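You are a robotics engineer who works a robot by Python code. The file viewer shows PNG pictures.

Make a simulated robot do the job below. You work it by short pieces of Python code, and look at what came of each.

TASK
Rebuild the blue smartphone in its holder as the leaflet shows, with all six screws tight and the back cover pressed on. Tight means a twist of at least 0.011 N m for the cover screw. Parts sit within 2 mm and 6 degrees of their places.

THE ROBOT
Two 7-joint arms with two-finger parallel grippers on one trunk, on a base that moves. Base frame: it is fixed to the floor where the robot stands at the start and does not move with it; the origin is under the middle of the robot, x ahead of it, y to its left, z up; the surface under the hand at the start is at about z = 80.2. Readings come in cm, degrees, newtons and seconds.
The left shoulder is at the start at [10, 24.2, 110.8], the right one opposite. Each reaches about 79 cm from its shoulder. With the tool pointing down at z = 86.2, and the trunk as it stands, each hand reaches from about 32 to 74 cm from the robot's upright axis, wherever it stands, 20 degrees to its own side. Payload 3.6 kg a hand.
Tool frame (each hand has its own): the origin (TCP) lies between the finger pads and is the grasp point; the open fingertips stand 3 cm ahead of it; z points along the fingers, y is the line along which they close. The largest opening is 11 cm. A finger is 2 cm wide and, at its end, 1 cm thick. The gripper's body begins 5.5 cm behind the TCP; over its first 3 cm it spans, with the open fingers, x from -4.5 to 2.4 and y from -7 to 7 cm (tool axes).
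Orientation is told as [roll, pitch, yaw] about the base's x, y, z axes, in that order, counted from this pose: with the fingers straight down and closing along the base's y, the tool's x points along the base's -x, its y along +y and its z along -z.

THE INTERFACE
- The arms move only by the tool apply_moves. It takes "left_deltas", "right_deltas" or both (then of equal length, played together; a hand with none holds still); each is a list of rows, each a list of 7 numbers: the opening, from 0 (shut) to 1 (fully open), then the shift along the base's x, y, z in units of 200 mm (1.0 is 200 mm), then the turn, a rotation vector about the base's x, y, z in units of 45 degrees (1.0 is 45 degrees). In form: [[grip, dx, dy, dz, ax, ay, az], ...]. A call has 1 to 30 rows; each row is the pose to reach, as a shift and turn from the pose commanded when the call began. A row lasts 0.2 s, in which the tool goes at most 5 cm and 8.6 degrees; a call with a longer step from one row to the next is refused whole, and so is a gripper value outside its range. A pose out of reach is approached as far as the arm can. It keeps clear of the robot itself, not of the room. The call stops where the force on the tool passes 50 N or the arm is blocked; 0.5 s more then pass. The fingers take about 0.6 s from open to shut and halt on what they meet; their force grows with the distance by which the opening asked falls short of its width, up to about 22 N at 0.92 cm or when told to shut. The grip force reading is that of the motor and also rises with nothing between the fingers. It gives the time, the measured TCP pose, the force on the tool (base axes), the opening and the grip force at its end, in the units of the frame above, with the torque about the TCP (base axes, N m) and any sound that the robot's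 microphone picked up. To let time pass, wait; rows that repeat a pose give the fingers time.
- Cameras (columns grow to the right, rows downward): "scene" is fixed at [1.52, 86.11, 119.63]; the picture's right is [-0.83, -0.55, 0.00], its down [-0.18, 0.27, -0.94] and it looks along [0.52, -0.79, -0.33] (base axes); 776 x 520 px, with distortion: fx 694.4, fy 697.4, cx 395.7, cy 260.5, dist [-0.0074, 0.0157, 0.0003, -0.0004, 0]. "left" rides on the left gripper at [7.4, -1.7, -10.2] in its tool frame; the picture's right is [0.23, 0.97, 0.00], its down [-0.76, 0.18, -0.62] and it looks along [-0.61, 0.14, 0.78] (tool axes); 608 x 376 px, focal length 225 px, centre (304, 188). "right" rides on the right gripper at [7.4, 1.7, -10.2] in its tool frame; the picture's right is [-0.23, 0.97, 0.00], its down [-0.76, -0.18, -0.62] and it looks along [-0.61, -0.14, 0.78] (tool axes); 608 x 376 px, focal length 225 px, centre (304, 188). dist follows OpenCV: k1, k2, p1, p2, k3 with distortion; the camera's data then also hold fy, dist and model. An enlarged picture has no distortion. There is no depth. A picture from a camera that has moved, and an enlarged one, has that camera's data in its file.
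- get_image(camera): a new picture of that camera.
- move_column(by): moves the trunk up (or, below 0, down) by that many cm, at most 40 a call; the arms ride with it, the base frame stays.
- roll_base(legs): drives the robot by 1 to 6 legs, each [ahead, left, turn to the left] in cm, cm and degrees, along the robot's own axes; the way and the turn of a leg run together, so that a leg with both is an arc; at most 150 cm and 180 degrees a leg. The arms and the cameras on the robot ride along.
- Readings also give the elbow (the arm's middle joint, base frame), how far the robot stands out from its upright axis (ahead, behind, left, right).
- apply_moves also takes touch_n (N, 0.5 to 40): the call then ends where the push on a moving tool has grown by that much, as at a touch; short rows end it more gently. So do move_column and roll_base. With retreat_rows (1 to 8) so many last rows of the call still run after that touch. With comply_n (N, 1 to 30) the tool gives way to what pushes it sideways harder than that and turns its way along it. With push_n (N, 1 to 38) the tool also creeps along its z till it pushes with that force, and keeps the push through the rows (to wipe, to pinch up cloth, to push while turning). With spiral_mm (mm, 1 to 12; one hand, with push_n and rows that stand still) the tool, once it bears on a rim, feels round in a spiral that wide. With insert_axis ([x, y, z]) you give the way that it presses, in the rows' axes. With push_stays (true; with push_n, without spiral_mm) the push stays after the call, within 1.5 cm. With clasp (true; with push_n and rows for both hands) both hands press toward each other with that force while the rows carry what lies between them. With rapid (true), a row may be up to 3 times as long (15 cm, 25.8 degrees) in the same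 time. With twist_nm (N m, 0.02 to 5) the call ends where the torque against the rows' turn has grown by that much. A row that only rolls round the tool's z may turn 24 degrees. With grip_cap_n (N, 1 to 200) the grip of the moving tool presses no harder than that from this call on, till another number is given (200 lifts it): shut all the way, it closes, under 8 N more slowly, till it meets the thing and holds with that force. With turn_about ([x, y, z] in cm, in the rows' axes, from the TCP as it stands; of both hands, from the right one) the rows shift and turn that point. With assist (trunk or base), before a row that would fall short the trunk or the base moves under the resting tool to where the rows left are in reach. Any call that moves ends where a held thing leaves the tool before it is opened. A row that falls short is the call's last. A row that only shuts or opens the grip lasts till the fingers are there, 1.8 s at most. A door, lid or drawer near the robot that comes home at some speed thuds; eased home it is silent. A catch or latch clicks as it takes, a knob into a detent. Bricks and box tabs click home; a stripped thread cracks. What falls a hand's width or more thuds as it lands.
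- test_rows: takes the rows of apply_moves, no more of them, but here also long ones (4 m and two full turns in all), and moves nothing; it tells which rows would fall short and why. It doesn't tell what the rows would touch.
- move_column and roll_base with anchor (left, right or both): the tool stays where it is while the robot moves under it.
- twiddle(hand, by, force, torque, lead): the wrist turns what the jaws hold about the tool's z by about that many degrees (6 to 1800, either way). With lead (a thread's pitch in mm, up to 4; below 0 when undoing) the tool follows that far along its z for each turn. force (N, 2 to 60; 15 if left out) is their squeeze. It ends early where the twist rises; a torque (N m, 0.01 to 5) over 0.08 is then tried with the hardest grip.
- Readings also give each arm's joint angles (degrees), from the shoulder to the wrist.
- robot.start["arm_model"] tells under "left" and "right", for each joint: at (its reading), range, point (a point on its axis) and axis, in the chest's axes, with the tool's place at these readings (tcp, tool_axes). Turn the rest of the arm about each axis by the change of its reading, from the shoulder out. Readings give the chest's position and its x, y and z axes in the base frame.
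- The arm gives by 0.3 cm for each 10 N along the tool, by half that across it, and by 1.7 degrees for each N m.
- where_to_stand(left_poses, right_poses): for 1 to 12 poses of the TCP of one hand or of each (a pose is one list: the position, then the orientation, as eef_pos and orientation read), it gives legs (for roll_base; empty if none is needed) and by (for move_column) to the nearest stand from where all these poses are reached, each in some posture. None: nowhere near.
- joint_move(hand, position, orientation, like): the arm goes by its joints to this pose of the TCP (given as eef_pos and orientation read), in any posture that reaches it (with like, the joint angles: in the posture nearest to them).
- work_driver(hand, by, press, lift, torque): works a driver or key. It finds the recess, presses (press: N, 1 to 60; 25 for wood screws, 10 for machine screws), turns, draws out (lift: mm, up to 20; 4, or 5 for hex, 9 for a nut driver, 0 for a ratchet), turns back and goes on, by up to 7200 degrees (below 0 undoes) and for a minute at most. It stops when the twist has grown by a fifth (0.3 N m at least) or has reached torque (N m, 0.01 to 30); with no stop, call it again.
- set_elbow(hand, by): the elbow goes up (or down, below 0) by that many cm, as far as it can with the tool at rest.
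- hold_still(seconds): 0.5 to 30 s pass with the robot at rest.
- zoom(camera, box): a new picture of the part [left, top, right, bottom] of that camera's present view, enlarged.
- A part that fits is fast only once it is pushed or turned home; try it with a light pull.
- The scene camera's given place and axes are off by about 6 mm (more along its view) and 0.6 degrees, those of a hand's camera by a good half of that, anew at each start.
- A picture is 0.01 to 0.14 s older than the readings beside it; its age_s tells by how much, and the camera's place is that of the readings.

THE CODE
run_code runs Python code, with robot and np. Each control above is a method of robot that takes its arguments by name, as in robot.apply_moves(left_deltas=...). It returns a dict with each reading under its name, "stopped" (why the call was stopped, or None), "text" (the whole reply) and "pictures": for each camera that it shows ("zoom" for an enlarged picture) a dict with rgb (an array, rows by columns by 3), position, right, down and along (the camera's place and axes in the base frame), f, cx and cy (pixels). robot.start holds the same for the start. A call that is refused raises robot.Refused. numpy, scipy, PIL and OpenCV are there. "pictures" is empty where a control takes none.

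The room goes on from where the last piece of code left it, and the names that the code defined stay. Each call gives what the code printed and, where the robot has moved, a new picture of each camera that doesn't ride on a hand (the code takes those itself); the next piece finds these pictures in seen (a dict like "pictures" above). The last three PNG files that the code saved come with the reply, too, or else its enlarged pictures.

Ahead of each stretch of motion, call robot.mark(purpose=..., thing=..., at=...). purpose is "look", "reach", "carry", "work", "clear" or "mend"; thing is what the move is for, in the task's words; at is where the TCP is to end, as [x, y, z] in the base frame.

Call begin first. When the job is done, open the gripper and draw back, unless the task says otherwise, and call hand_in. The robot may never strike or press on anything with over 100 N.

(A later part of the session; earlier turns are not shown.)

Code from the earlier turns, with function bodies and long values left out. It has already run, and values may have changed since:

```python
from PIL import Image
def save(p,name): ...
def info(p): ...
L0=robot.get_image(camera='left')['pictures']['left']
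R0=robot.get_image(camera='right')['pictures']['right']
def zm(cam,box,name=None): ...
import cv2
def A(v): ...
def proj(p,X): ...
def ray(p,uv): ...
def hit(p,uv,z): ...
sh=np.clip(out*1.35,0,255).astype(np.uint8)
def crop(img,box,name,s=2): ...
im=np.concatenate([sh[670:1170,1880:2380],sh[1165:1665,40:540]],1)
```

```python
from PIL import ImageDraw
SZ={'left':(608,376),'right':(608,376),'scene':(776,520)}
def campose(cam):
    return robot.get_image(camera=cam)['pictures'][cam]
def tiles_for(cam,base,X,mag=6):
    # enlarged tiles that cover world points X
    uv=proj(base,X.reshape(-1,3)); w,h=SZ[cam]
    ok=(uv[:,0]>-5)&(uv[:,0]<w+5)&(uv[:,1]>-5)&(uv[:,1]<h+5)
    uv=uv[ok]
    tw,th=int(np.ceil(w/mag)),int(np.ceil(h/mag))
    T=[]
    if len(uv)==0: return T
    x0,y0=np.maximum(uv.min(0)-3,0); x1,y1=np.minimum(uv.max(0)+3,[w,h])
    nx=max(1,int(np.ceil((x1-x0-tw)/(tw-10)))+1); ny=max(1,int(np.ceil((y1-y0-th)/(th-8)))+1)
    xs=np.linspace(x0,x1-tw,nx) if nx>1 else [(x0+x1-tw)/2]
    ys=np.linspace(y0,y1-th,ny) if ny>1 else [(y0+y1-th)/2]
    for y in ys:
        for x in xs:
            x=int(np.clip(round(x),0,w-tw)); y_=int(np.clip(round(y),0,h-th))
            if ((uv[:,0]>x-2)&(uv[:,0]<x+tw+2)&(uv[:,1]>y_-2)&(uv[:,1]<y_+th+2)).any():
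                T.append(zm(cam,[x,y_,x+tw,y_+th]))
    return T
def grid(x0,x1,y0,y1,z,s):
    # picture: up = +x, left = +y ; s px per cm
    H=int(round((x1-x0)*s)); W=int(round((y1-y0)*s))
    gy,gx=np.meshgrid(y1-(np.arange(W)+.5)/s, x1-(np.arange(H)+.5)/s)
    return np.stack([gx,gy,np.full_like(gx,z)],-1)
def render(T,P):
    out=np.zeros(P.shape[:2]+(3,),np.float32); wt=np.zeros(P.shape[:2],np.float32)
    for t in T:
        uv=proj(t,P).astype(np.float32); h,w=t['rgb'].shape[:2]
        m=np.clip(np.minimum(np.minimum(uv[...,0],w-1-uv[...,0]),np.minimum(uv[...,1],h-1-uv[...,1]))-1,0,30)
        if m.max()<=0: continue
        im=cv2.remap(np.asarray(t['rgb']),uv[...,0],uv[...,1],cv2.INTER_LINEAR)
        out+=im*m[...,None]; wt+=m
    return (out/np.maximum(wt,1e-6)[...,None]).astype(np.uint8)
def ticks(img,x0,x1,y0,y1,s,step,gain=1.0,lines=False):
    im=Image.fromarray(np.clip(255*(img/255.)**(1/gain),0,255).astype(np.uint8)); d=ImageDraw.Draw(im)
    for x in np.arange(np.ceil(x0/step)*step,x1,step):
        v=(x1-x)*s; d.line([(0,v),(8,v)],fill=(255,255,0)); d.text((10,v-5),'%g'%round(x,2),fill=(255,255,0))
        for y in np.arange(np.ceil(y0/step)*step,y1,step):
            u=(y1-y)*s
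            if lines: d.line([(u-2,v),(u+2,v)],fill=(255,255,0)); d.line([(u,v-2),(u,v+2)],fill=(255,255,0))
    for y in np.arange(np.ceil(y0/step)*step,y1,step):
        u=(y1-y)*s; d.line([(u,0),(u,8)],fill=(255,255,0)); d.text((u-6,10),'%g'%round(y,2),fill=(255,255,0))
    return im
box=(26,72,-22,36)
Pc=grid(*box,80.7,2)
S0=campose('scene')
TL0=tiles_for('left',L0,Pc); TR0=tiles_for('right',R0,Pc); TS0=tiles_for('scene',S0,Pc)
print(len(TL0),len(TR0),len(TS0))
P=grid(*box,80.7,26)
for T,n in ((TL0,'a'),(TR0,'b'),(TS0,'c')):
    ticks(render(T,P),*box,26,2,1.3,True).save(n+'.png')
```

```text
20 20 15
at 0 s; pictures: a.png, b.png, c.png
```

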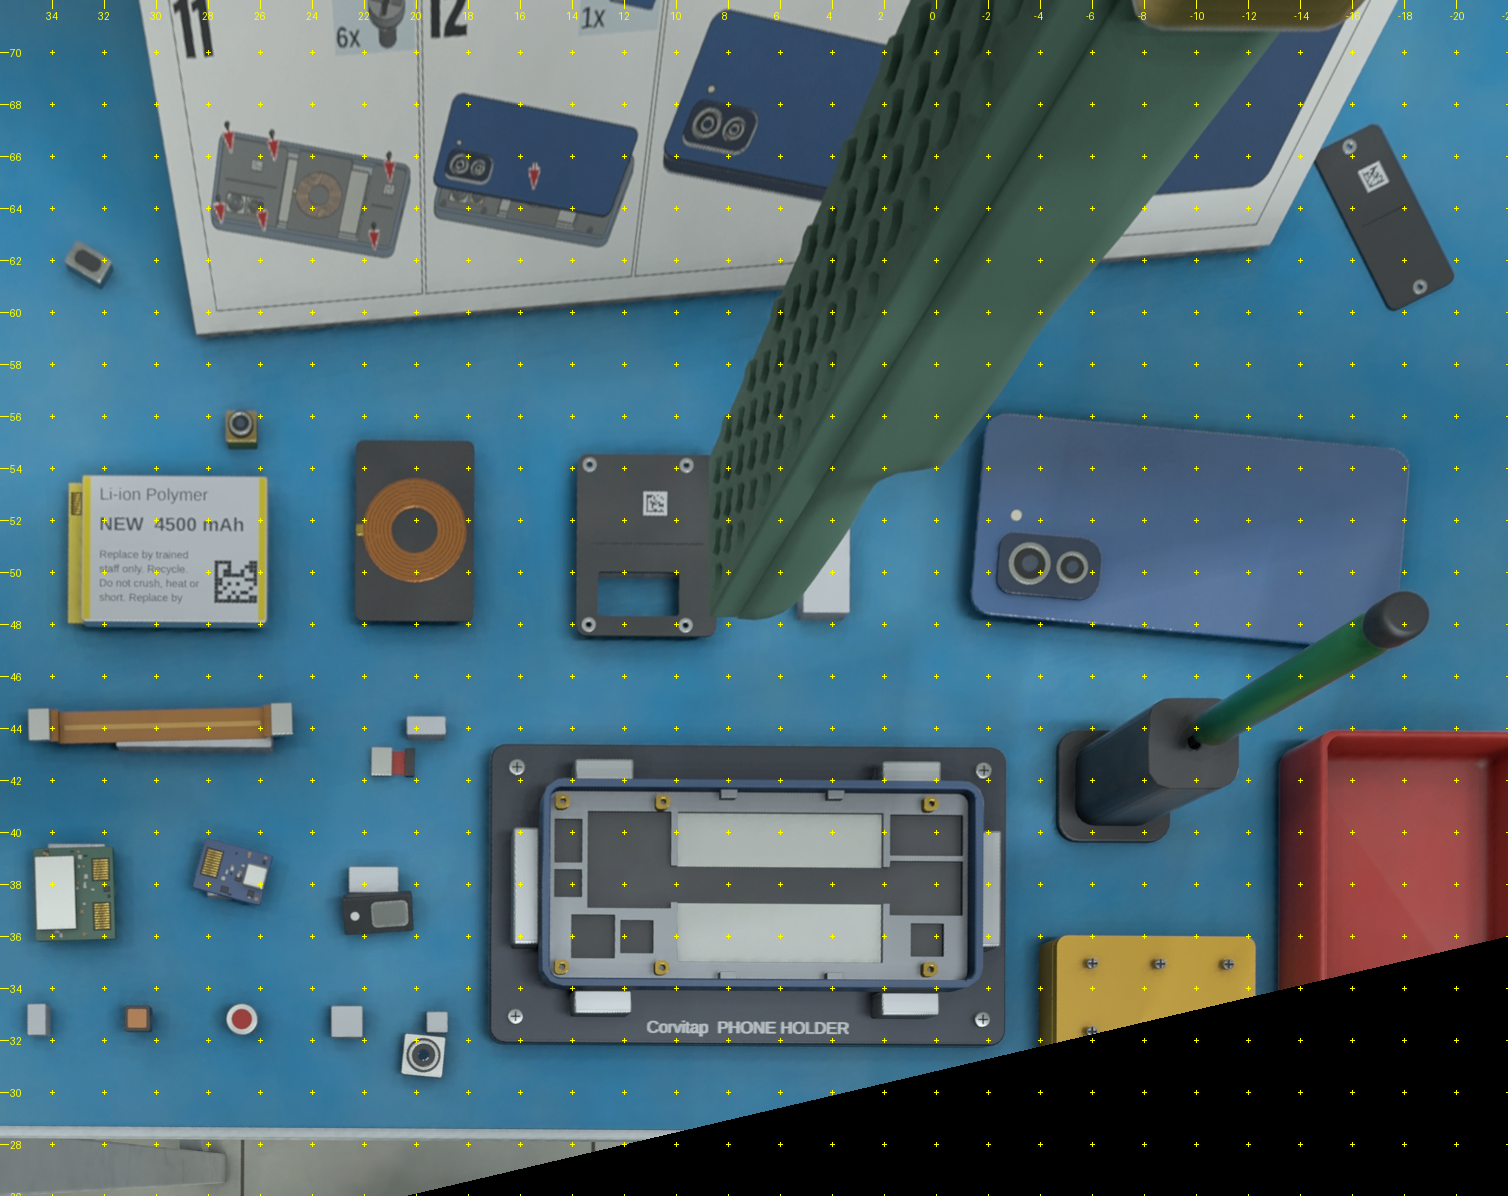

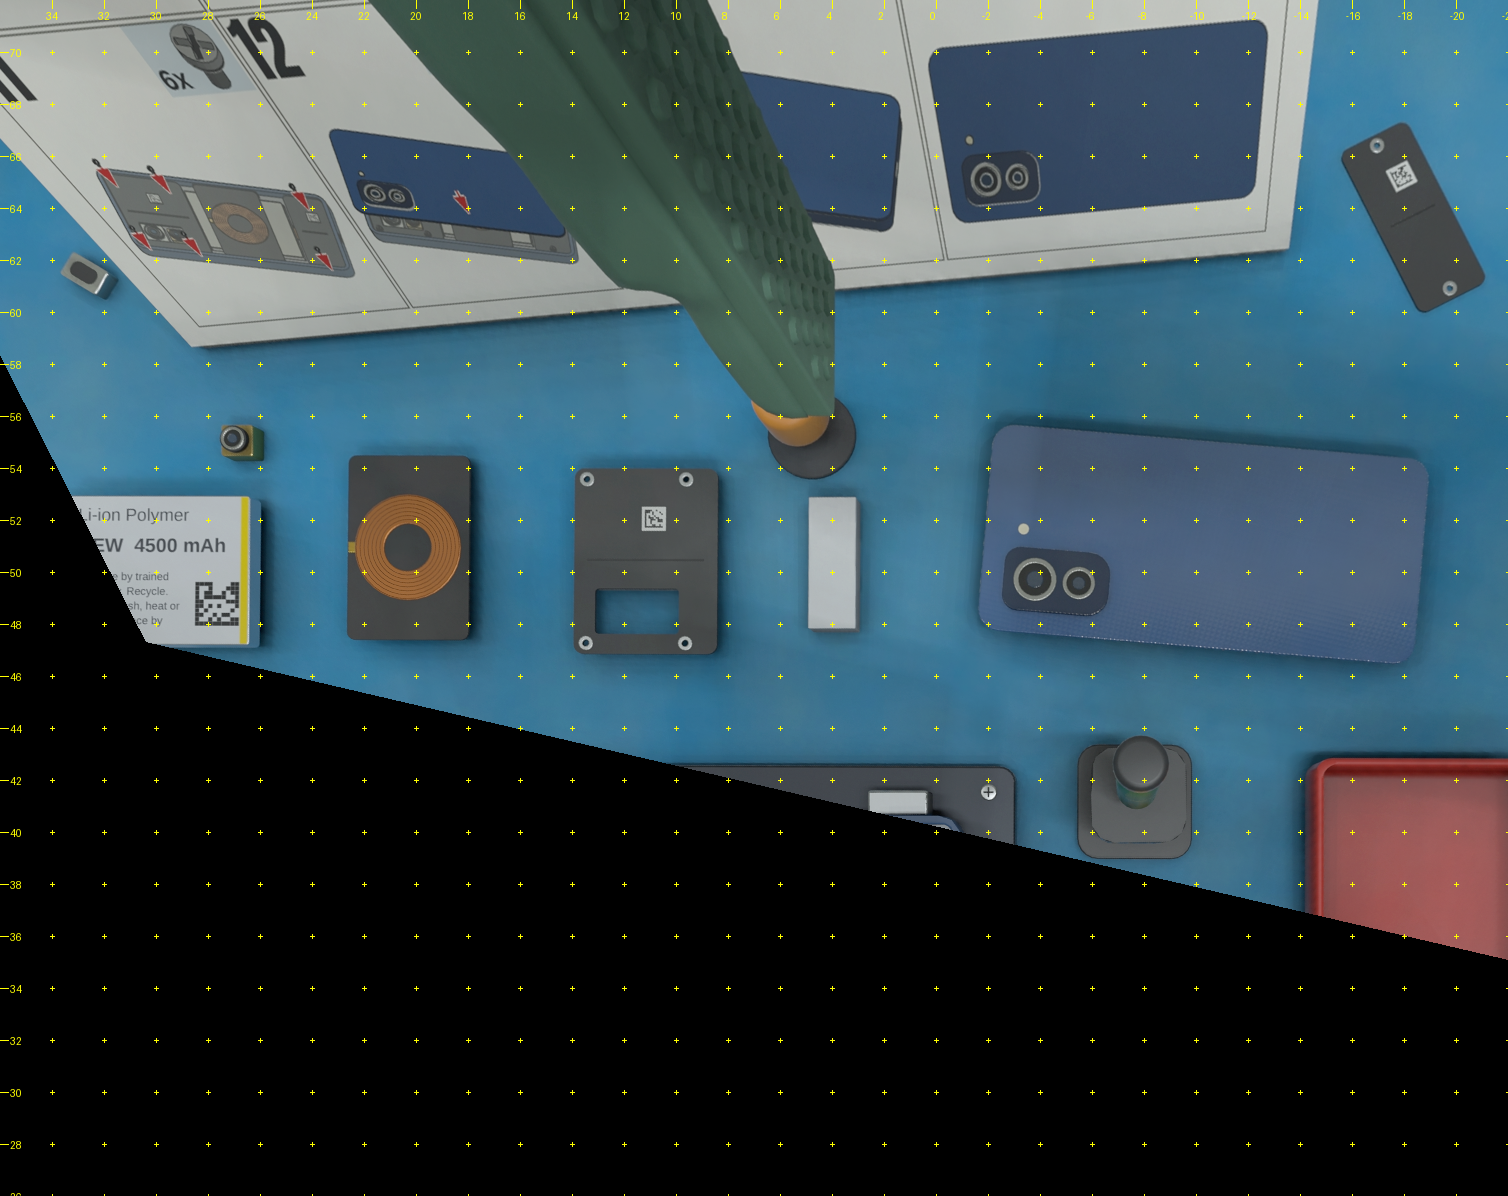

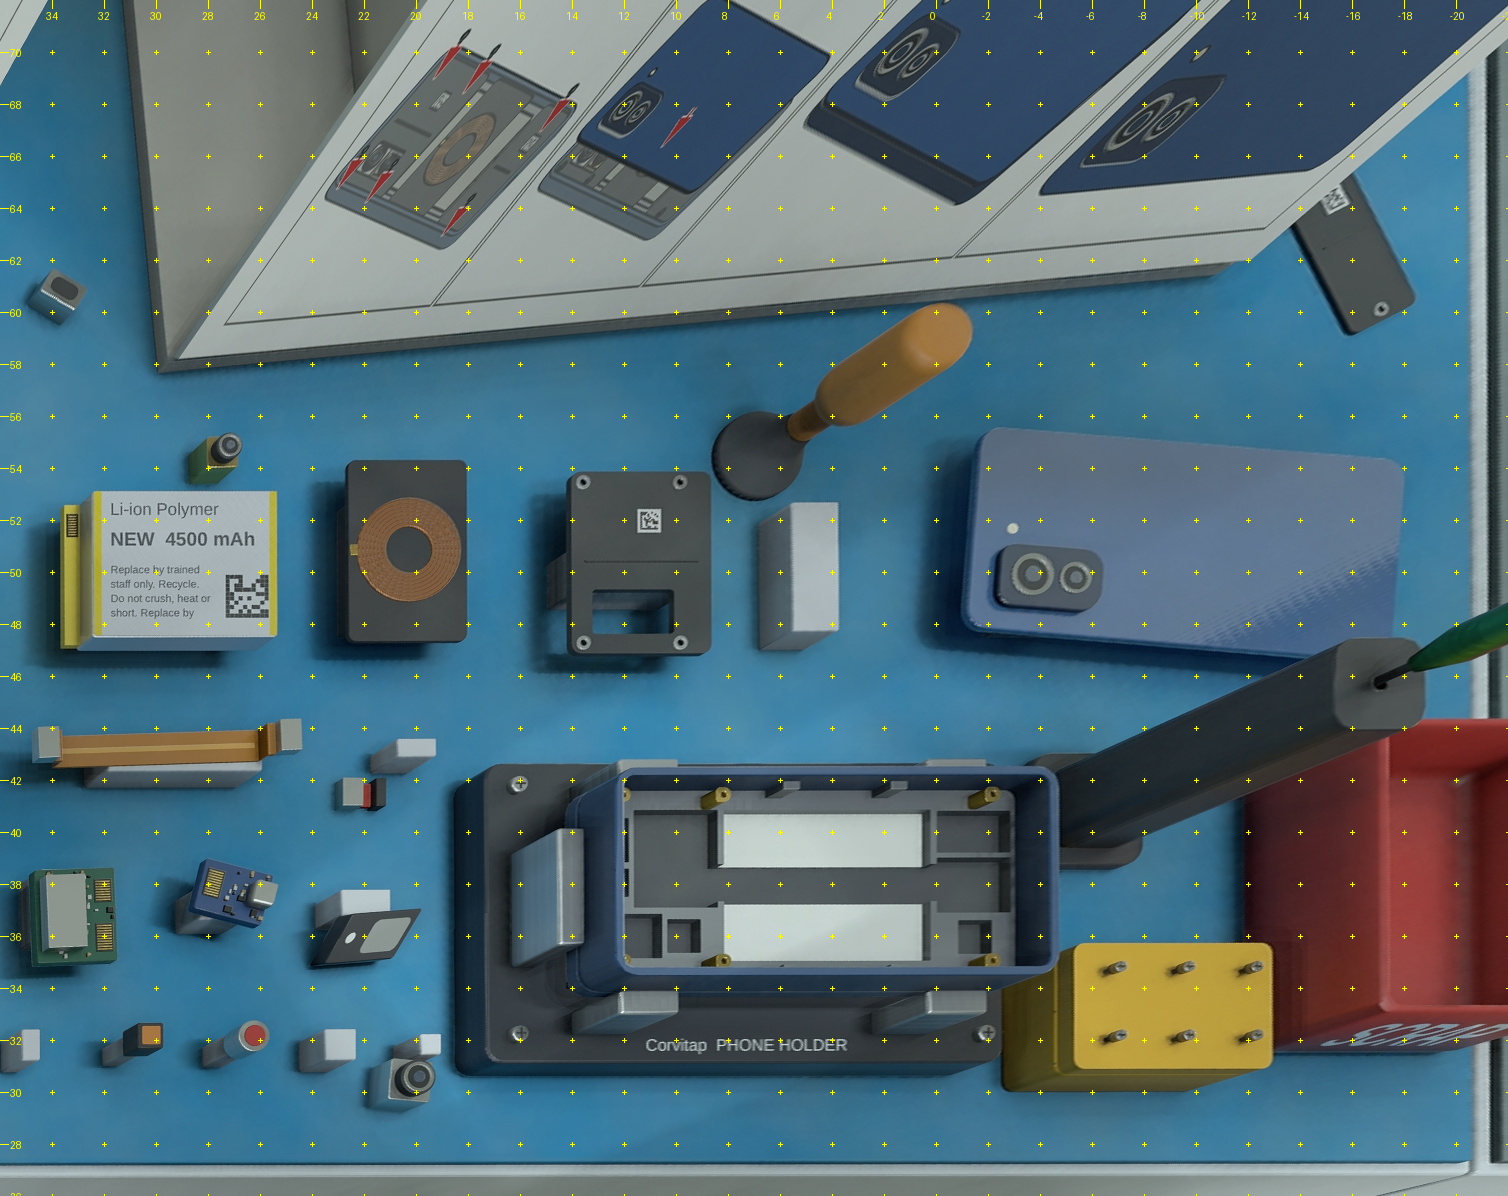

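```python
def side(ims,name,g=1.3):
    h=max(i.shape[0] for i in ims)
    o=np.concatenate([np.pad(i,((0,h-i.shape[0]),(0,4),(0,0))) for i in ims],1)
    Image.fromarray((255*(o/255.)**(1/g)).astype(np.uint8)).save(name)
a=zm('scene',[420,70,550,157])
b=zm('left',[150,100,252,200]); c=zm('left',[350,140,452,240])
side([a['rgb']],'a.png',1.6); side([b['rgb'],c['rgb']],'b.png',1.6)
a=zm('scene',[425,305,555,392]); b=zm('scene',[465,265,595,352])
side([a['rgb'],b['rgb']],'c.png',1.6)
print(b['rgb'].shape,c['rgb'].shape)
```

```text
(519, 776, 3) (376, 608, 3)
at 0 s; pictures: a.png, b.png, c.png
```

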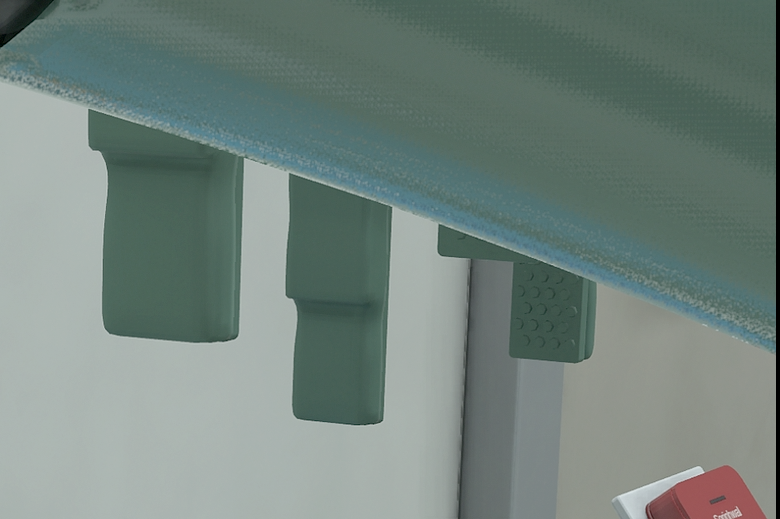

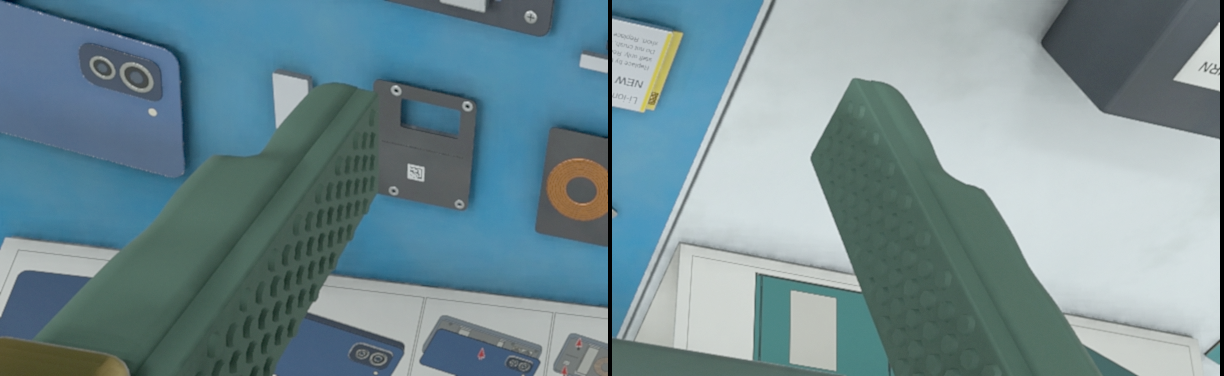

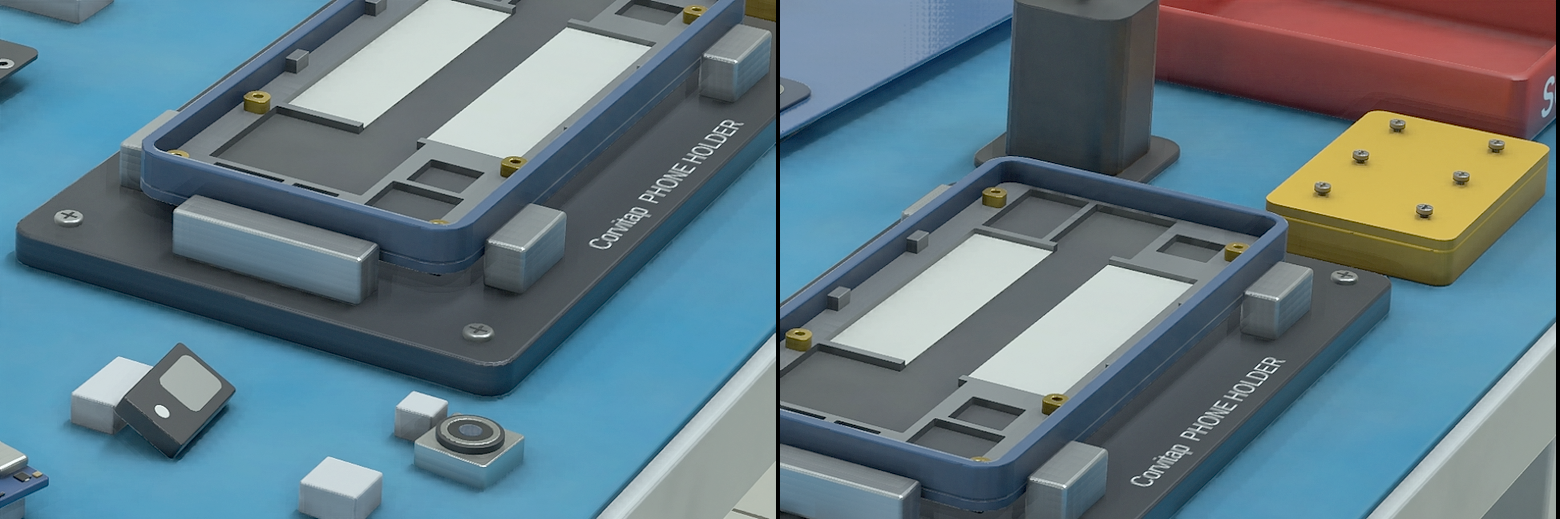

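```python
from scipy.spatial.transform import Rotation as Rot
from scipy.optimize import least_squares
def camR(p):
    M=np.stack([A(p['right']),A(p['down']),A(p['along'])],1); U,_,V=np.linalg.svd(M); return U@V
def patch(T,X,h,s=100):
    P=grid(X[0]-h,X[0]+h,X[1]-h,X[1]+h,X[2],s); return render(T,P)
def symc(T,X,r,srch=0.25,s=100):
    # centre of point symmetry near X in the level plane through X
    X=A(X).copy()
    h=r+srch+0.02
    im=patch(T,X,h,s).astype(np.float32); im=cv2.GaussianBlur(im,(0,0),1.0); n=im.shape[0]; R=int(r*s)
    yy,xx=np.mgrid[-R:R+1,-R:R+1]; m=(xx**2+yy**2<=R*R)
    k=int(srch*s); c=n//2
    def sc(i,j):
        a=im[i-R:i+R+1,j-R:j+R+1]; a1=a[m]; a2=a[::-1,::-1][m]
        mu=a1.mean(0); a1=a1-mu; a2=a2-mu
        return (a1*a2).sum()/((a1*a1).sum()+30*a1.size)
    best=max(((sc(c+i,c+j),i,j) for i in range(-k+1,k,2) for j in range(-k+1,k,2)))
    _,i0,j0=best
    best=max(((sc(c+i,c+j),i,j) for i in range(max(i0-2,-k+1),min(i0+3,k)) for j in range(max(j0-2,-k+1),min(j0+3,k))))
    q,i,j=best; i+=c; j+=c
    def par(a,b,c_): 
        d=a-2*b+c_
        return 0 if d>=0 else np.clip(0.5*(a-c_)/d,-1,1)
    di=par(sc(i-1,j),q,sc(i+1,j)); dj=par(sc(i,j-1),q,sc(i,j+1))
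    return A([X[0]+h-(i+di+.5)/s, X[1]+h-(j+dj+.5)/s, X[2]]),q
def px2(u,v): return [72-v/26,36-u/26,80.7]
man={'L0':{'HS1':(517,767),'HS2':(515,1016),'HS3':(984,770),'HS4':(982,1020),'B1':(562,801),'B2':(662,802),'B3':(931,803),'B4':(562,967),'B5':(662,967),'B6':(930,969),
 'P1':(589,464),'P2':(686,465),'P3':(588,625),'P4':(685,625),'coil':(415,529),'flash':(1016,515),'lens1':(1029,563),'lens2':(1072,567),'Q1':(1349,146),'Q2':(1420,287),
 'motor':(242,1019),'sens':(137,1018),'cam1':(424,1054),'cam2':(240,423),'spk':(355,916),'ear':(88,260),'S1':(1092,963),'S2':(1160,964),'S3':(1228,964)},
 'R0':{'HS3':(989,792),'P1':(587,479),'P2':(686,479),'P3':(586,643),'P4':(685,643),'coil':(408,547),'flash':(1023,529),'lens1':(1034,579),'lens2':(1079,583),'Q1':(1377,145),'Q2':(1450,288),'cam2':(233,438),'ear':(84,272)},
 'S0':{'HS1':(519,784),'HS2':(519,1032),'HS4':(987,1032),'B2':(723,795),'B3':(992,795),'B5':(723,961),'B6':(992,961),'P1':(583,482),'P2':(680,482),'P3':(583,643),'P4':(680,643),'coil':(409,549),'flash':(1013,528),'lens1':(1033,573),'lens2':(1076,577),'Q2':(1381,309),
 'motor':(254,1035),'sens':(151,1035),'cam1':(417,1076),'cam2':(228,445),'spk':(350,938),'ear':(65,288),'S1':(1121,966),'S2':(1189,966),'S3':(1257,966)}}
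RAD={'HS':.25,'B':.17,'P':.25,'Q':.25,'coil':1.2,'flash':.33,'lens':.6,'motor':.48,'sens':.42,'cam':.33,'spk':.27,'ear':.42,'S':.16}
def rad(n): return RAD[n] if n in RAD else RAD[n.rstrip('0123456789')]
views={'L0':dict(cam='left',p=L0,T=TL0),'R0':dict(cam='right',p=R0,T=TR0),'S0':dict(cam='scene',p=S0,T=TS0)}
obs=[]
pats=[]
for vn,d in man.items():
    v=views[vn]; row=[]
    for n,uv in d.items():
        X,q=symc(v['T'],px2(*uv),rad(n),0.1)
        dc=camR(v['p']).T@(X-A(v['p']['position'])); obs.append((vn,n,dc/np.linalg.norm(dc)))
        im=patch(v['T'],X,0.5,80).copy(); im[39:41,39:41]=(255,0,0); row.append(im)
    pats+=row
def montage(ims,nc,name,g=1.3):
    h,w=ims[0].shape[:2]; ims=ims+[np.zeros_like(ims[0])]*(-len(ims)%nc)
    o=np.concatenate([np.concatenate(ims[i:i+nc],1) for i in range(0,len(ims),nc)],0)
    Image.fromarray((255*(o/255.)**(1/g)).astype(np.uint8)).save(name)
montage(pats,15,'a.png')
```

```text
at 0 s; pictures: a.png
```

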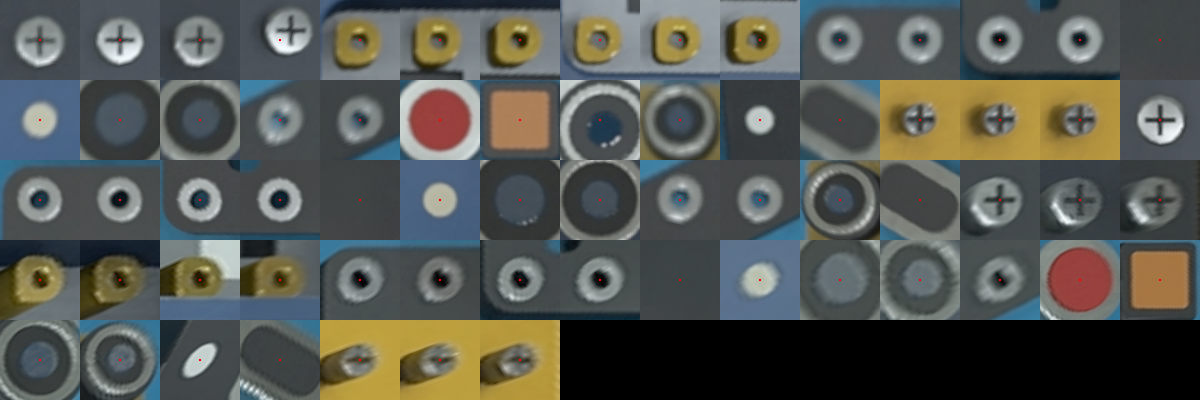

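```python
obs=[o for o in obs if (o[0],o[1]) not in (('L0','HS4'),('L0','cam1'))]
def addobs(vn,n,X):
    v=views[vn]; dc=camR(v['p']).T@(A(X)-A(v['p']['position'])); obs.append((vn,n,dc/np.linalg.norm(dc)))
addobs('L0','HS4',symc(TL0,px2(982,1020),.3,.2)[0]); addobs('L0','cam1',px2(424,1054))
LM={n:A(px2(*uv)) for n,uv in man['L0'].items()}
CAL={c:np.zeros(6) for c in SZ}; VOFF={}
groups=[['HS1','HS2','HS3','HS4'],['B1','B2','B3','B4','B5','B6'],['P1','P2','P3','P4'],['S1','S2','S3'],['Q1','Q2']]
extra=[]  # (name,axis,value,sigma)
def truepose(p,cam,off=None,cal=None):
    R=camR(p); c=CAL[cam] if cal is None else cal
    o=A(p['position'])+R@c[:3]; R=R@Rot.from_rotvec(c[3:]).as_matrix()
    if off is not None: o=o+off[:3]; R=Rot.from_rotvec(off[3:]).as_matrix()@R
    return o,R
def BA(show=True,sp=0.04,sr=0.08):
    names=sorted({o[1] for o in obs}); vs=[v for v in views if views[v]['cam']!='scene' and any(o[0]==v for o in obs)]; cams=list(SZ)
    ni={n:i for i,n in enumerate(names)}
    x0=np.concatenate([np.concatenate([CAL[c] for c in cams])]+[VOFF.get(v,np.zeros(6)) for v in vs]+[LM[n] for n in names])
    byv={}
    for v,n,d in obs: byv.setdefault(v,[]).append((ni[n],d))
    byv={v:(np.array([a for a,_ in l]),np.array([b for _,b in l])) for v,l in byv.items()}
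    def unp(x):
        cal={c:x[6*i:6*i+6] for i,c in enumerate(cams)}; k=18
        vo={v:x[k+6*i:k+6*i+6] for i,v in enumerate(vs)}; k+=6*len(vs)
        return cal,vo,x[k:].reshape(-1,3)
    def res(x,det=False):
        cal,vo,X=unp(x); r=[]; D={}
        for v,(ii,d) in byv.items():
            cam=views[v]['cam']; o,R=truepose(views[v]['p'],cam,vo.get(v),cal[cam])
            w=(X[ii]-o)@R; dist=np.linalg.norm(w,axis=1)[:,None]
            e=np.cross(w,d); sig=0.005+dist*(0.00012 if cam=='scene' else 0.0003)
            e2=e/sig; nn=np.linalg.norm(e2,axis=1)[:,None]
            r.append((e2/np.sqrt(np.sqrt(1+(nn/2)**2))).ravel()); D[v]=(ii,np.linalg.norm(e,axis=1))
        for c in cams:
            k=1 if c=='scene' else .55
            r.append(cal[c][:3]/(.45*k)); r.append(cal[c][3:]/np.radians(.45*k))
        for v in vs: r.append(vo[v][:3]/sp); r.append(vo[v][3:]/np.radians(sr))
        for g in groups:
            z=X[[ni[n] for n in g if n in ni],2]; r.append((z-z.mean())/0.006)
        for n,ax,val,s in extra: r.append([(X[ni[n],ax]-val)/s])
        return D if det else np.concatenate(r)
    s=least_squares(res,x0,method='lm')
    cal,vo,X=unp(s.x); CAL.update(cal); VOFF.update(vo)
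    for n in names: LM[n]=X[ni[n]].copy()
    if show:
        for c in cams: print(c,np.round(cal[c][:3],3),np.round(np.degrees(cal[c][3:]),2))
        for v,(ii,e) in res(s.x,True).items():
            j=e.argmax(); print(v,len(e),'rms mm %.2f'%(10*np.sqrt((e**2).mean())),'worst',names[ii[j]],'%.2f'%(10*e[j]), (np.round(vo[v][:3],3),np.round(np.degrees(vo[v][3:]),2)) if v in vo else '')
extra.append(('Q1',2,80.3,0.05))
BA()
for n in LM: print(n,np.round(LM[n],2))
```

```text
left [ 0.031 -0.157 -0.627] [-0.08  0.01 -0.23]
right [ 0.136 -0.118  0.565] [-0.32  0.18  0.12]
scene [-0.638 -0.417  0.242] [0.04 0.32 0.04]
L0 29 rms mm 0.22 worst HS4 1.17 (array([-0.013, -0.002,  0.01 ]), array([-0.01, -0.01,  0.02]))
R0 13 rms mm 0.08 worst ear 0.25 (array([ 0.007,  0.002, -0.013]), array([ 0.01, -0.04,  0.  ]))
S0 25 rms mm 0.08 worst HS4 0.28 
HS1 [42.07 15.99 81.22]
HS2 [32.5  16.02 81.22]
HS3 [42.01 -1.97 81.22]
HS4 [32.39 -1.9  81.22]
B1 [40.39 14.39 82.42]
B2 [40.36 10.64 82.42]
B3 [40.33  0.61 82.42]
B4 [34.17 14.41 82.42]
B5 [34.17 10.66 82.42]
B6 [34.14  0.62 82.42]
P1 [53.82 13.21 81.03]
P2 [53.8   9.47 81.03]
P3 [47.63 13.22 81.03]
P4 [47.62  9.48 81.03]
coil [51.24 19.95 81.04]
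flash [51.92 -3.26 81.08]
lens1 [49.97 -3.7  81.22]
lens2 [49.83 -5.34 81.21]
Q1 [ 66.95 -16.78  80.3 ]
Q2 [ 61.44 -19.57  80.3 ]
motor [32.32 26.5  81.37]
sens [32.33 30.49 81.39]
cam1 [31.04 19.51 80.96]
cam2 [55.41 26.69 80.95]
spk [36.36 22.2  80.99]
ear [61.9  32.69 80.65]
S1 [34.51 -5.84 81.72]
S2 [34.5  -8.43 81.72]
S3 [ 34.5  -11.02  81.72]
at 0 s; pictures: none, as the robot has not moved
```

```python
def fixp(t,cam,off=None):
    o,R=truepose(t,cam,off); q=dict(t); q.update(position=o,right=R[:,0],down=R[:,1],along=R[:,2]); return q
def VT(vn): v=views[vn]; return [fixp(t,v['cam'],VOFF.get(vn)) for t in v['T']]
def VP(vn): v=views[vn]; return fixp(v['p'],v['cam'],VOFF.get(vn))
def ortho(T,box,z,s,step=1,g=1.4,name=None,lines=True):
    im=ticks(render(T,grid(*box,z,s)),*box,s,step,g,lines)
    if name: im.save(name)
    return im
def vstack(ims,name):
    Image.fromarray(np.concatenate([np.asarray(i) for i in ims],0)).save(name)
def hstack(ims,name):
    Image.fromarray(np.concatenate([np.asarray(i) for i in ims],1)).save(name)
bx=(33,42,-2,16)
ortho(VT('L0'),bx,82.15,85,name='a.png'); ortho(VT('S0'),bx,82.15,85,name='b.png')
```

```text
at 0 s; pictures: a.png, b.png
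```

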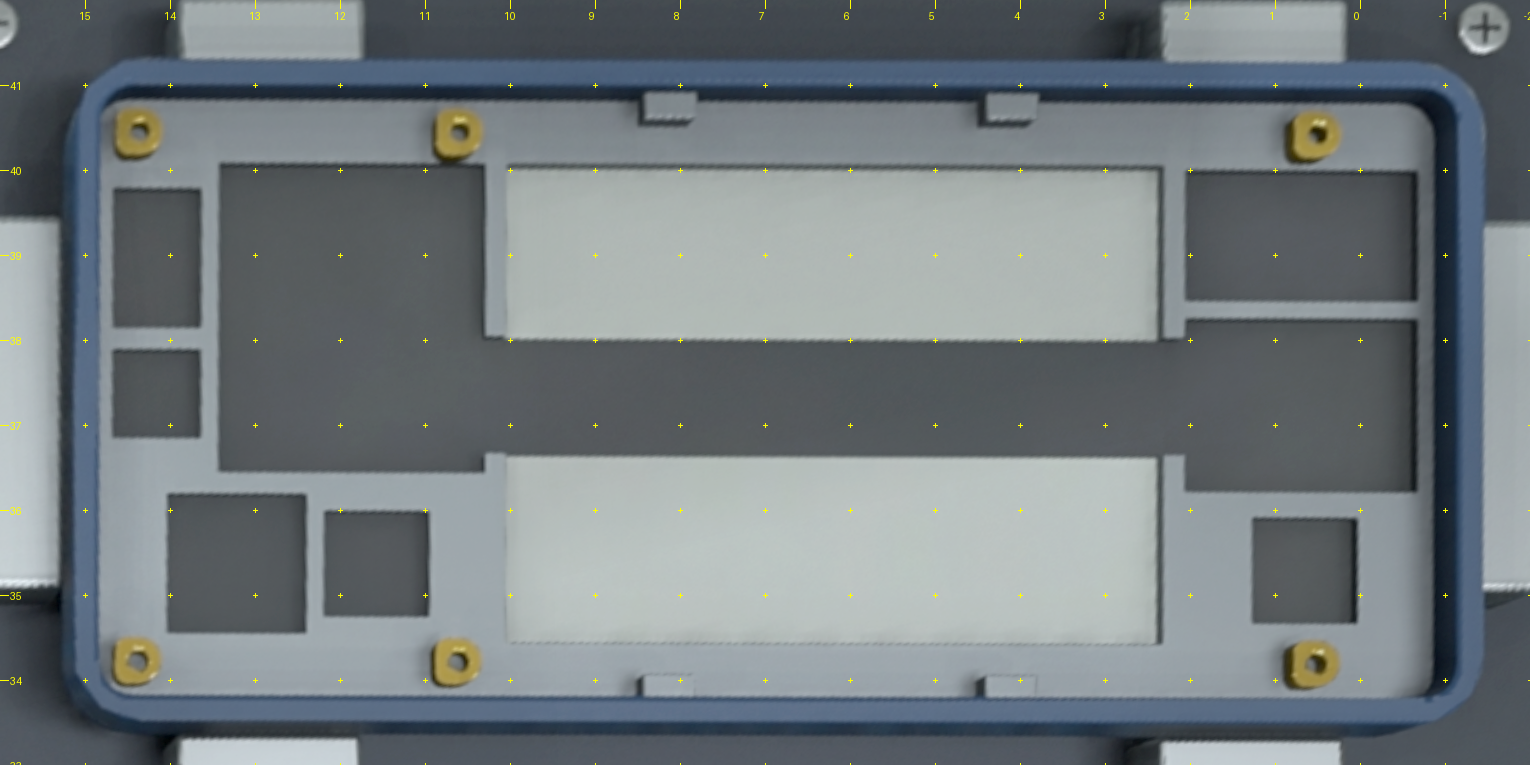

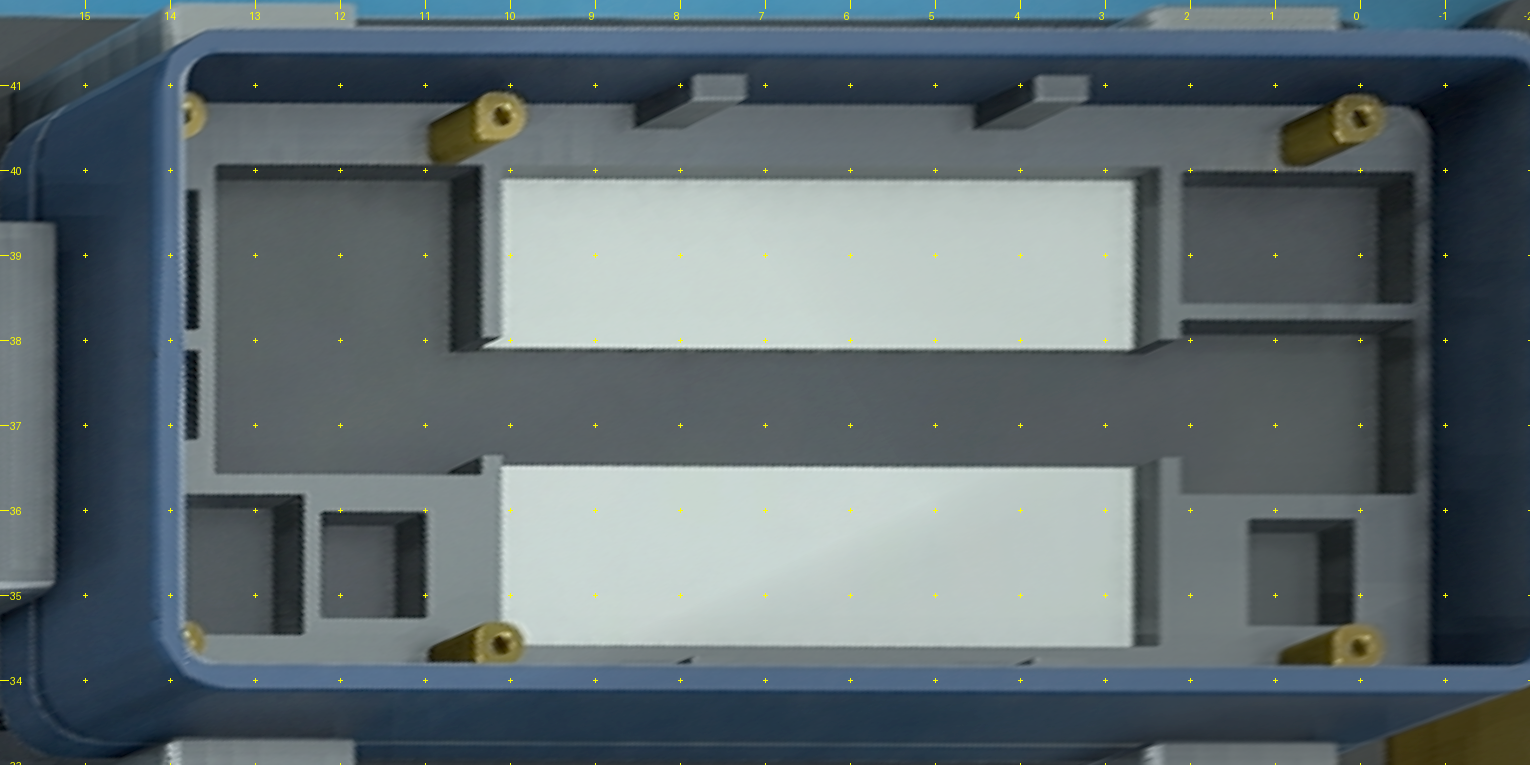

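```python
def pair(c,z,h,s,vs=('L0','S0'),step=0.5,hy=None,g=1.4):
    hy=hy or h
    bx=(c[0]-h,c[0]+h,c[1]-hy,c[1]+hy)
    return np.concatenate([np.asarray(ortho(VT(v),bx,z,s,step,g)) for v in vs],0)
hstack([pair(LM[n],z,1.25,150) for n,z in (('sens',81.39),('ear',80.62),('motor',81.37),('cam1',80.8))],'a.png')
hstack([pair((55.4,26.7),80.8,1.5,125),pair((36.4,21.4),81.0,1.5,125,hy=2),pair((38,26.8),81.1,1.5,125,hy=2)],'b.png')
hstack([pair((37,32.9),81.1,2.2,100),pair((42.6,20.5),80.5,2.2,100)],'c.png')
```

```text
at 0 s; pictures: a.png, b.png, c.png
```

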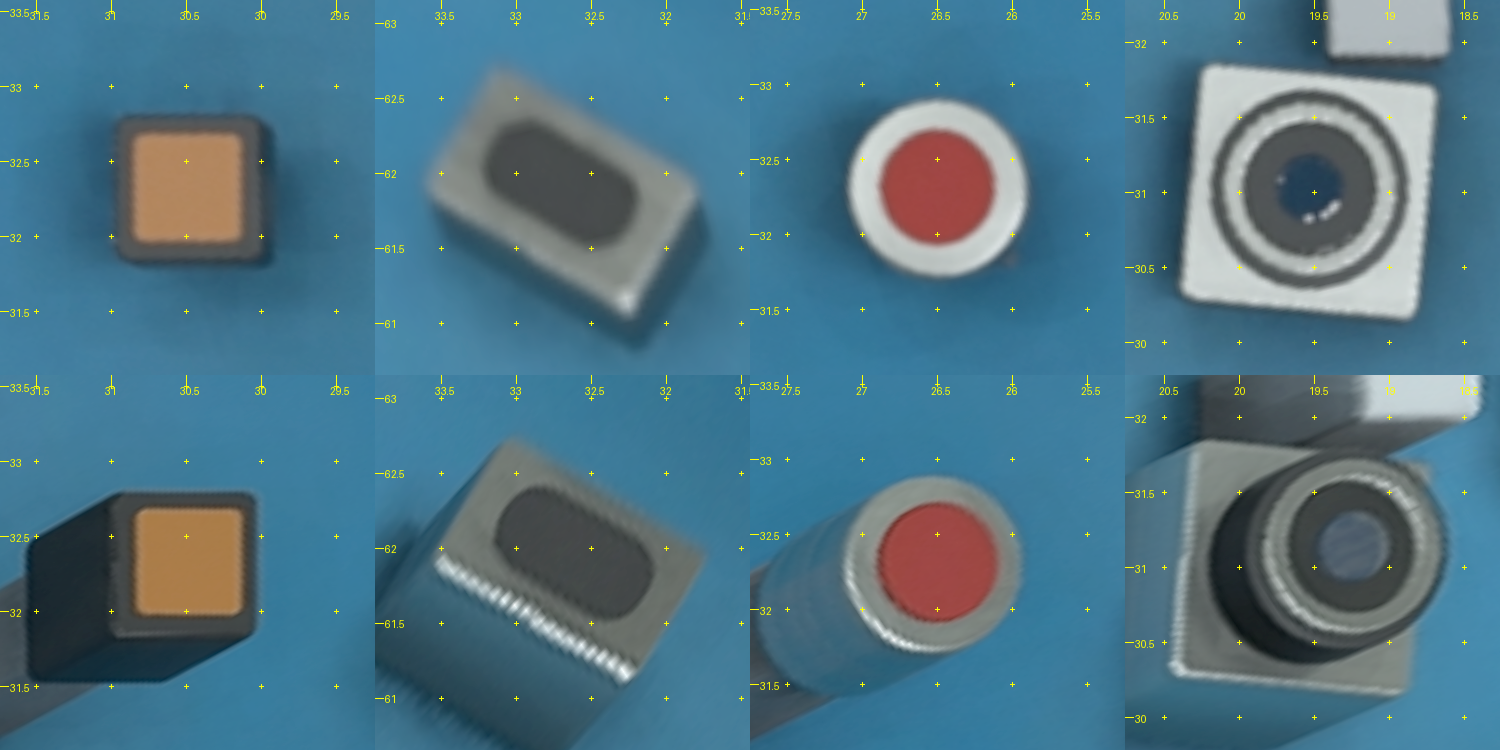

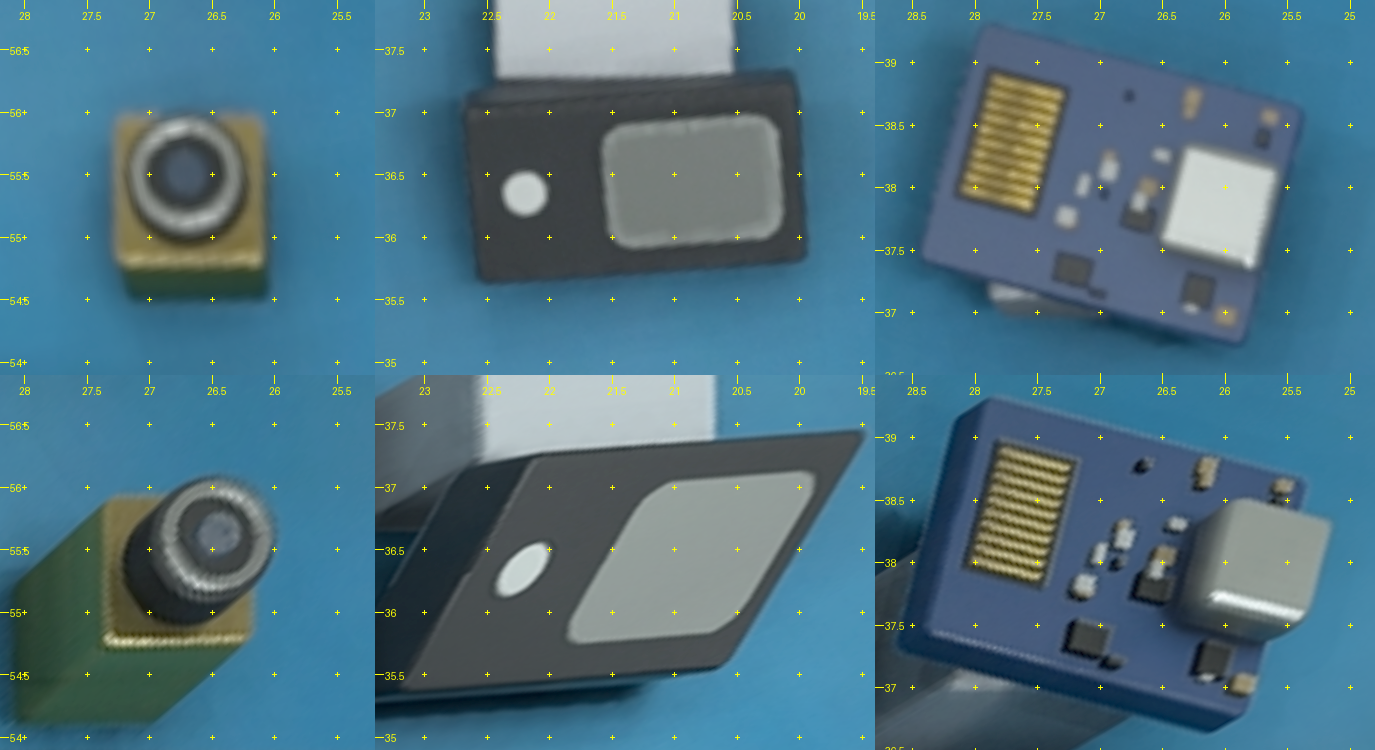

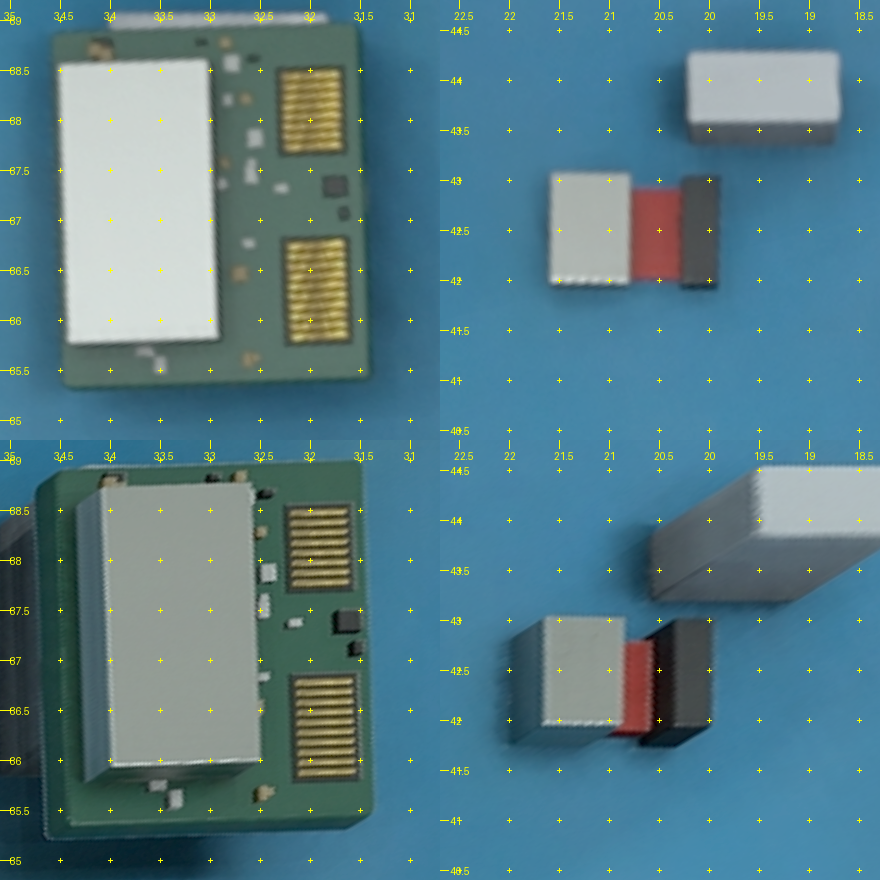

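```python
def tri(rays):
    M=np.zeros((3,3)); b=np.zeros(3)
    for o,d in rays:
        d=A(d)/np.linalg.norm(d); Q=np.eye(3)-np.outer(d,d); M+=Q; b+=Q@A(o)
    X=np.linalg.solve(M,b)
    return X,[round(float(np.linalg.norm(np.cross(X-A(o),A(d)/np.linalg.norm(d)))),3) for o,d in rays]
def oray(vn,X):  # ray through a point given in the uncorrected geometry
    v=views[vn]; dc=camR(v['p']).T@(A(X)-A(v['p']['position'])); o,R=truepose(v['p'],v['cam'],VOFF.get(vn)); return o,R@dc
def pray(vn,uv): p=VP(vn); return p['position'],ray(p,uv)
# leaflet
print('BL',tri([oray('L0',px2(197,334)),oray('R0',px2(191,346)),oray('S0',px2(174,360))]))
print('BR',tri([oray('L0',px2(1270,244)),oray('R0',px2(1289,248)),oray('S0',px2(1250,259))]))
print('cam on sheet',tri([oray('L0',px2(458,164)),oray('R0',px2(374,193)),oray('S0',px2(627,112))]))
print('screw icon',tri([oray('L0',px2(388,5)),oray('R0',px2(197,45)),pray('S0',(150+280*(366-0)/776*1.0-0,0))][:2]))
print('driver top',tri([oray('L0',px2(1400,613)),oray('R0',px2(1141,761)),pray('S0',(517.5,210))]))
print('stand top',tri([oray('L0',px2(1195,743)),oray('S0',px2(1380,683))]))
print('cup',hit(VP('S0'),(394,298),80.25), 'other leaflet BR', hit(VP('S0'),(181,374),80.2),hit(VP('S0'),(0,466),80.2))
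R_BASE=np.diag([-1.,1,-1])
def toolR(rpy): return Rot.from_euler('xyz',rpy,degrees=True).as_matrix()@R_BASE
st=robot.start
def mkrow(p0,R0,p,R,g):
    rv=Rot.from_matrix(R@R0.T).as_rotvec()
    return [float(g)]+((A(p)-p0)/20).tolist()+(np.degrees(rv)/45).tolist()
for hand,poses in (('left',[(32.3,30.5,84.2,0,0,90),(37.4,14,85.2,0,0,90),(61.9,32.7,83.4,0,0,-30),(31,19.5,83.5,0,0,0),(31,19.5,83.5,0,0,90),(35.3,.7,85.3,0,0,-90),(35.3,.7,85.3,0,0,0),(35.3,13,85.3,0,0,-90),(35.3,13,85.3,0,0,0)]),('right',[(34.2,14.4,95,0,0,0),(32,-6,95,0,0,0),(64,-18,83.3,0,0,25),(37,0.7,85.5,0,0,0),(37,6,85.5,0,0,90),(51,-10,84,0,0,86),(51,-10,84,0,0,-94)])):
    p0=A(st[hand+'_eef_pos']); R0_=toolR(st[hand+'_orientation'])
    for ps in poses:
        r=robot.test_rows(**{hand+'_deltas':[mkrow(p0,R0_,ps[:3],toolR(ps[3:]),1)]})
        print(hand,ps,r['text'][:400])
```

```text
BL (array([59.04015462, 28.47595715, 80.71554837]), [0.043, 0.035, 0.021])
BR (array([ 62.74330509, -13.31053001,  80.73449728]), [0.002, 0.008, 0.01])
cam on sheet (array([62.03139039, 18.45380985, 84.70125897]), [0.089, 0.067, 0.125])
screw icon (array([64.02645302, 20.98954916, 88.28128438]), [0.048, 0.048])
driver top (array([42.02680679, -7.19404755, 93.24062987]), [0.079, 0.029, 0.09])
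stand top (array([41.72654222, -7.51274896, 84.78951733]), [0.009, 0.009])
cup [55.85894939  4.96313369 80.25      ] other leaflet BR [63.94162072 38.65778413 80.2       ] [63.94607467 60.18200334 80.2       ]
left (32.3, 30.5, 84.2, 0, 0, 90) left hand would fall short: row 1 (row 1: joint 4 at its end (1 is at the shoulder); short by 13.7 cm and 41.0 degrees; another posture of the arm reaches the last pose; with assist the robot looks for a place from which the rows are in reach)
left (37.4, 14, 85.2, 0, 0, 90) every row is in reach
left (61.9, 32.7, 83.4, 0, 0, -30) left hand would fall short: row 1 (row 1: joint 7 at its end (1 is at the shoulder); short by 21.0 cm and 15.0 degrees; another posture of the arm reaches the last pose; with assist the robot looks for a place from which the rows are in reach)
left (31, 19.5, 83.5, 0, 0, 0) left hand would fall short: row 1 (row 1: joint 4 at its end (1 is at the shoulder); short by 15.9 cm and 0.0 degrees; the last pose is in reach with the trunk moved by 5.0 cm; with assist the robot looks for a place from which the rows are in reach)
left (31, 19.5, 83.5, 0, 0, 90) left hand would fall short: row 1 (row 1: joint 4 at its end (1 is at the shoulder); short by 15.6 cm and 46.0 degrees; the last pose is in reach with the trunk moved by 5.0 cm; with assist the robot looks for a place from which the rows are in reach)
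left (35.3, 0.7, 85.3, 0, 0, -90) left hand would fall short: row 1 (row 1: joint 7 at its end (1 is at the shoulder); short by 3.3 cm and 9.0 degrees; another posture of the arm reaches the last pose; with assist the robot looks for a place from which the rows are in reach)
left (35.3, 0.7, 85.3, 0, 0, 0) every row is in reach
left (35.3, 13, 85.3, 0, 0, -90) left hand would fall short: row 1 (row 1: joint 7 at its end (1 is at the shoulder); short by 10.4 cm and 32.0 degrees; another posture of the arm reaches the last pose; with assist the robot looks for a place from which the rows are in reach)
left (35.3, 13, 85.3, 0, 0, 0) every row is in reach
right (34.2, 14.4, 95, 0, 0, 0) right hand would fall short: row 1 (row 1: the arm would meet the other arm; short by 4.7 cm and 0.0 degrees; the last pose is in reach with the trunk moved by -10.0 cm; with assist the robot looks for a place from which the rows are in reach)
right (32, -6, 95, 0, 0, 0) every row is in reach
right (64, -18, 83.3, 0, 0, 25) right hand would fall short: row 1 (row 1: joint 7 at its end (1 is at the shoulder); short by 8.9 cm and 8.0 degrees; another posture of the arm reaches the last pose; with assist the robot looks for a place from which the rows are in reach)
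right (37, 0.7, 85.5, 0, 0, 0) every row is in reach
right (37, 6, 85.5, 0, 0, 90) right hand would fall short: row 1 (row 1: joint 7 at its end (1 is at the shoulder); short by 6.8 cm and 22.0 degrees; another posture of the arm reaches the last pose; with assist the robot looks for a place from which the rows are in reach)
right (51, -10, 84, 0, 0, 86) right hand would fall short: row 1 (row 1: joint 7 at its end (1 is at the shoulder); short by 12.6 cm and 47.0 degrees; another posture of the arm reaches the last pose; with assist the robot looks for a place from which the rows are in reach)
right (51, -10, 84, 0, 0, -94) every row is in reach
at 0 s; pictures: scene
```

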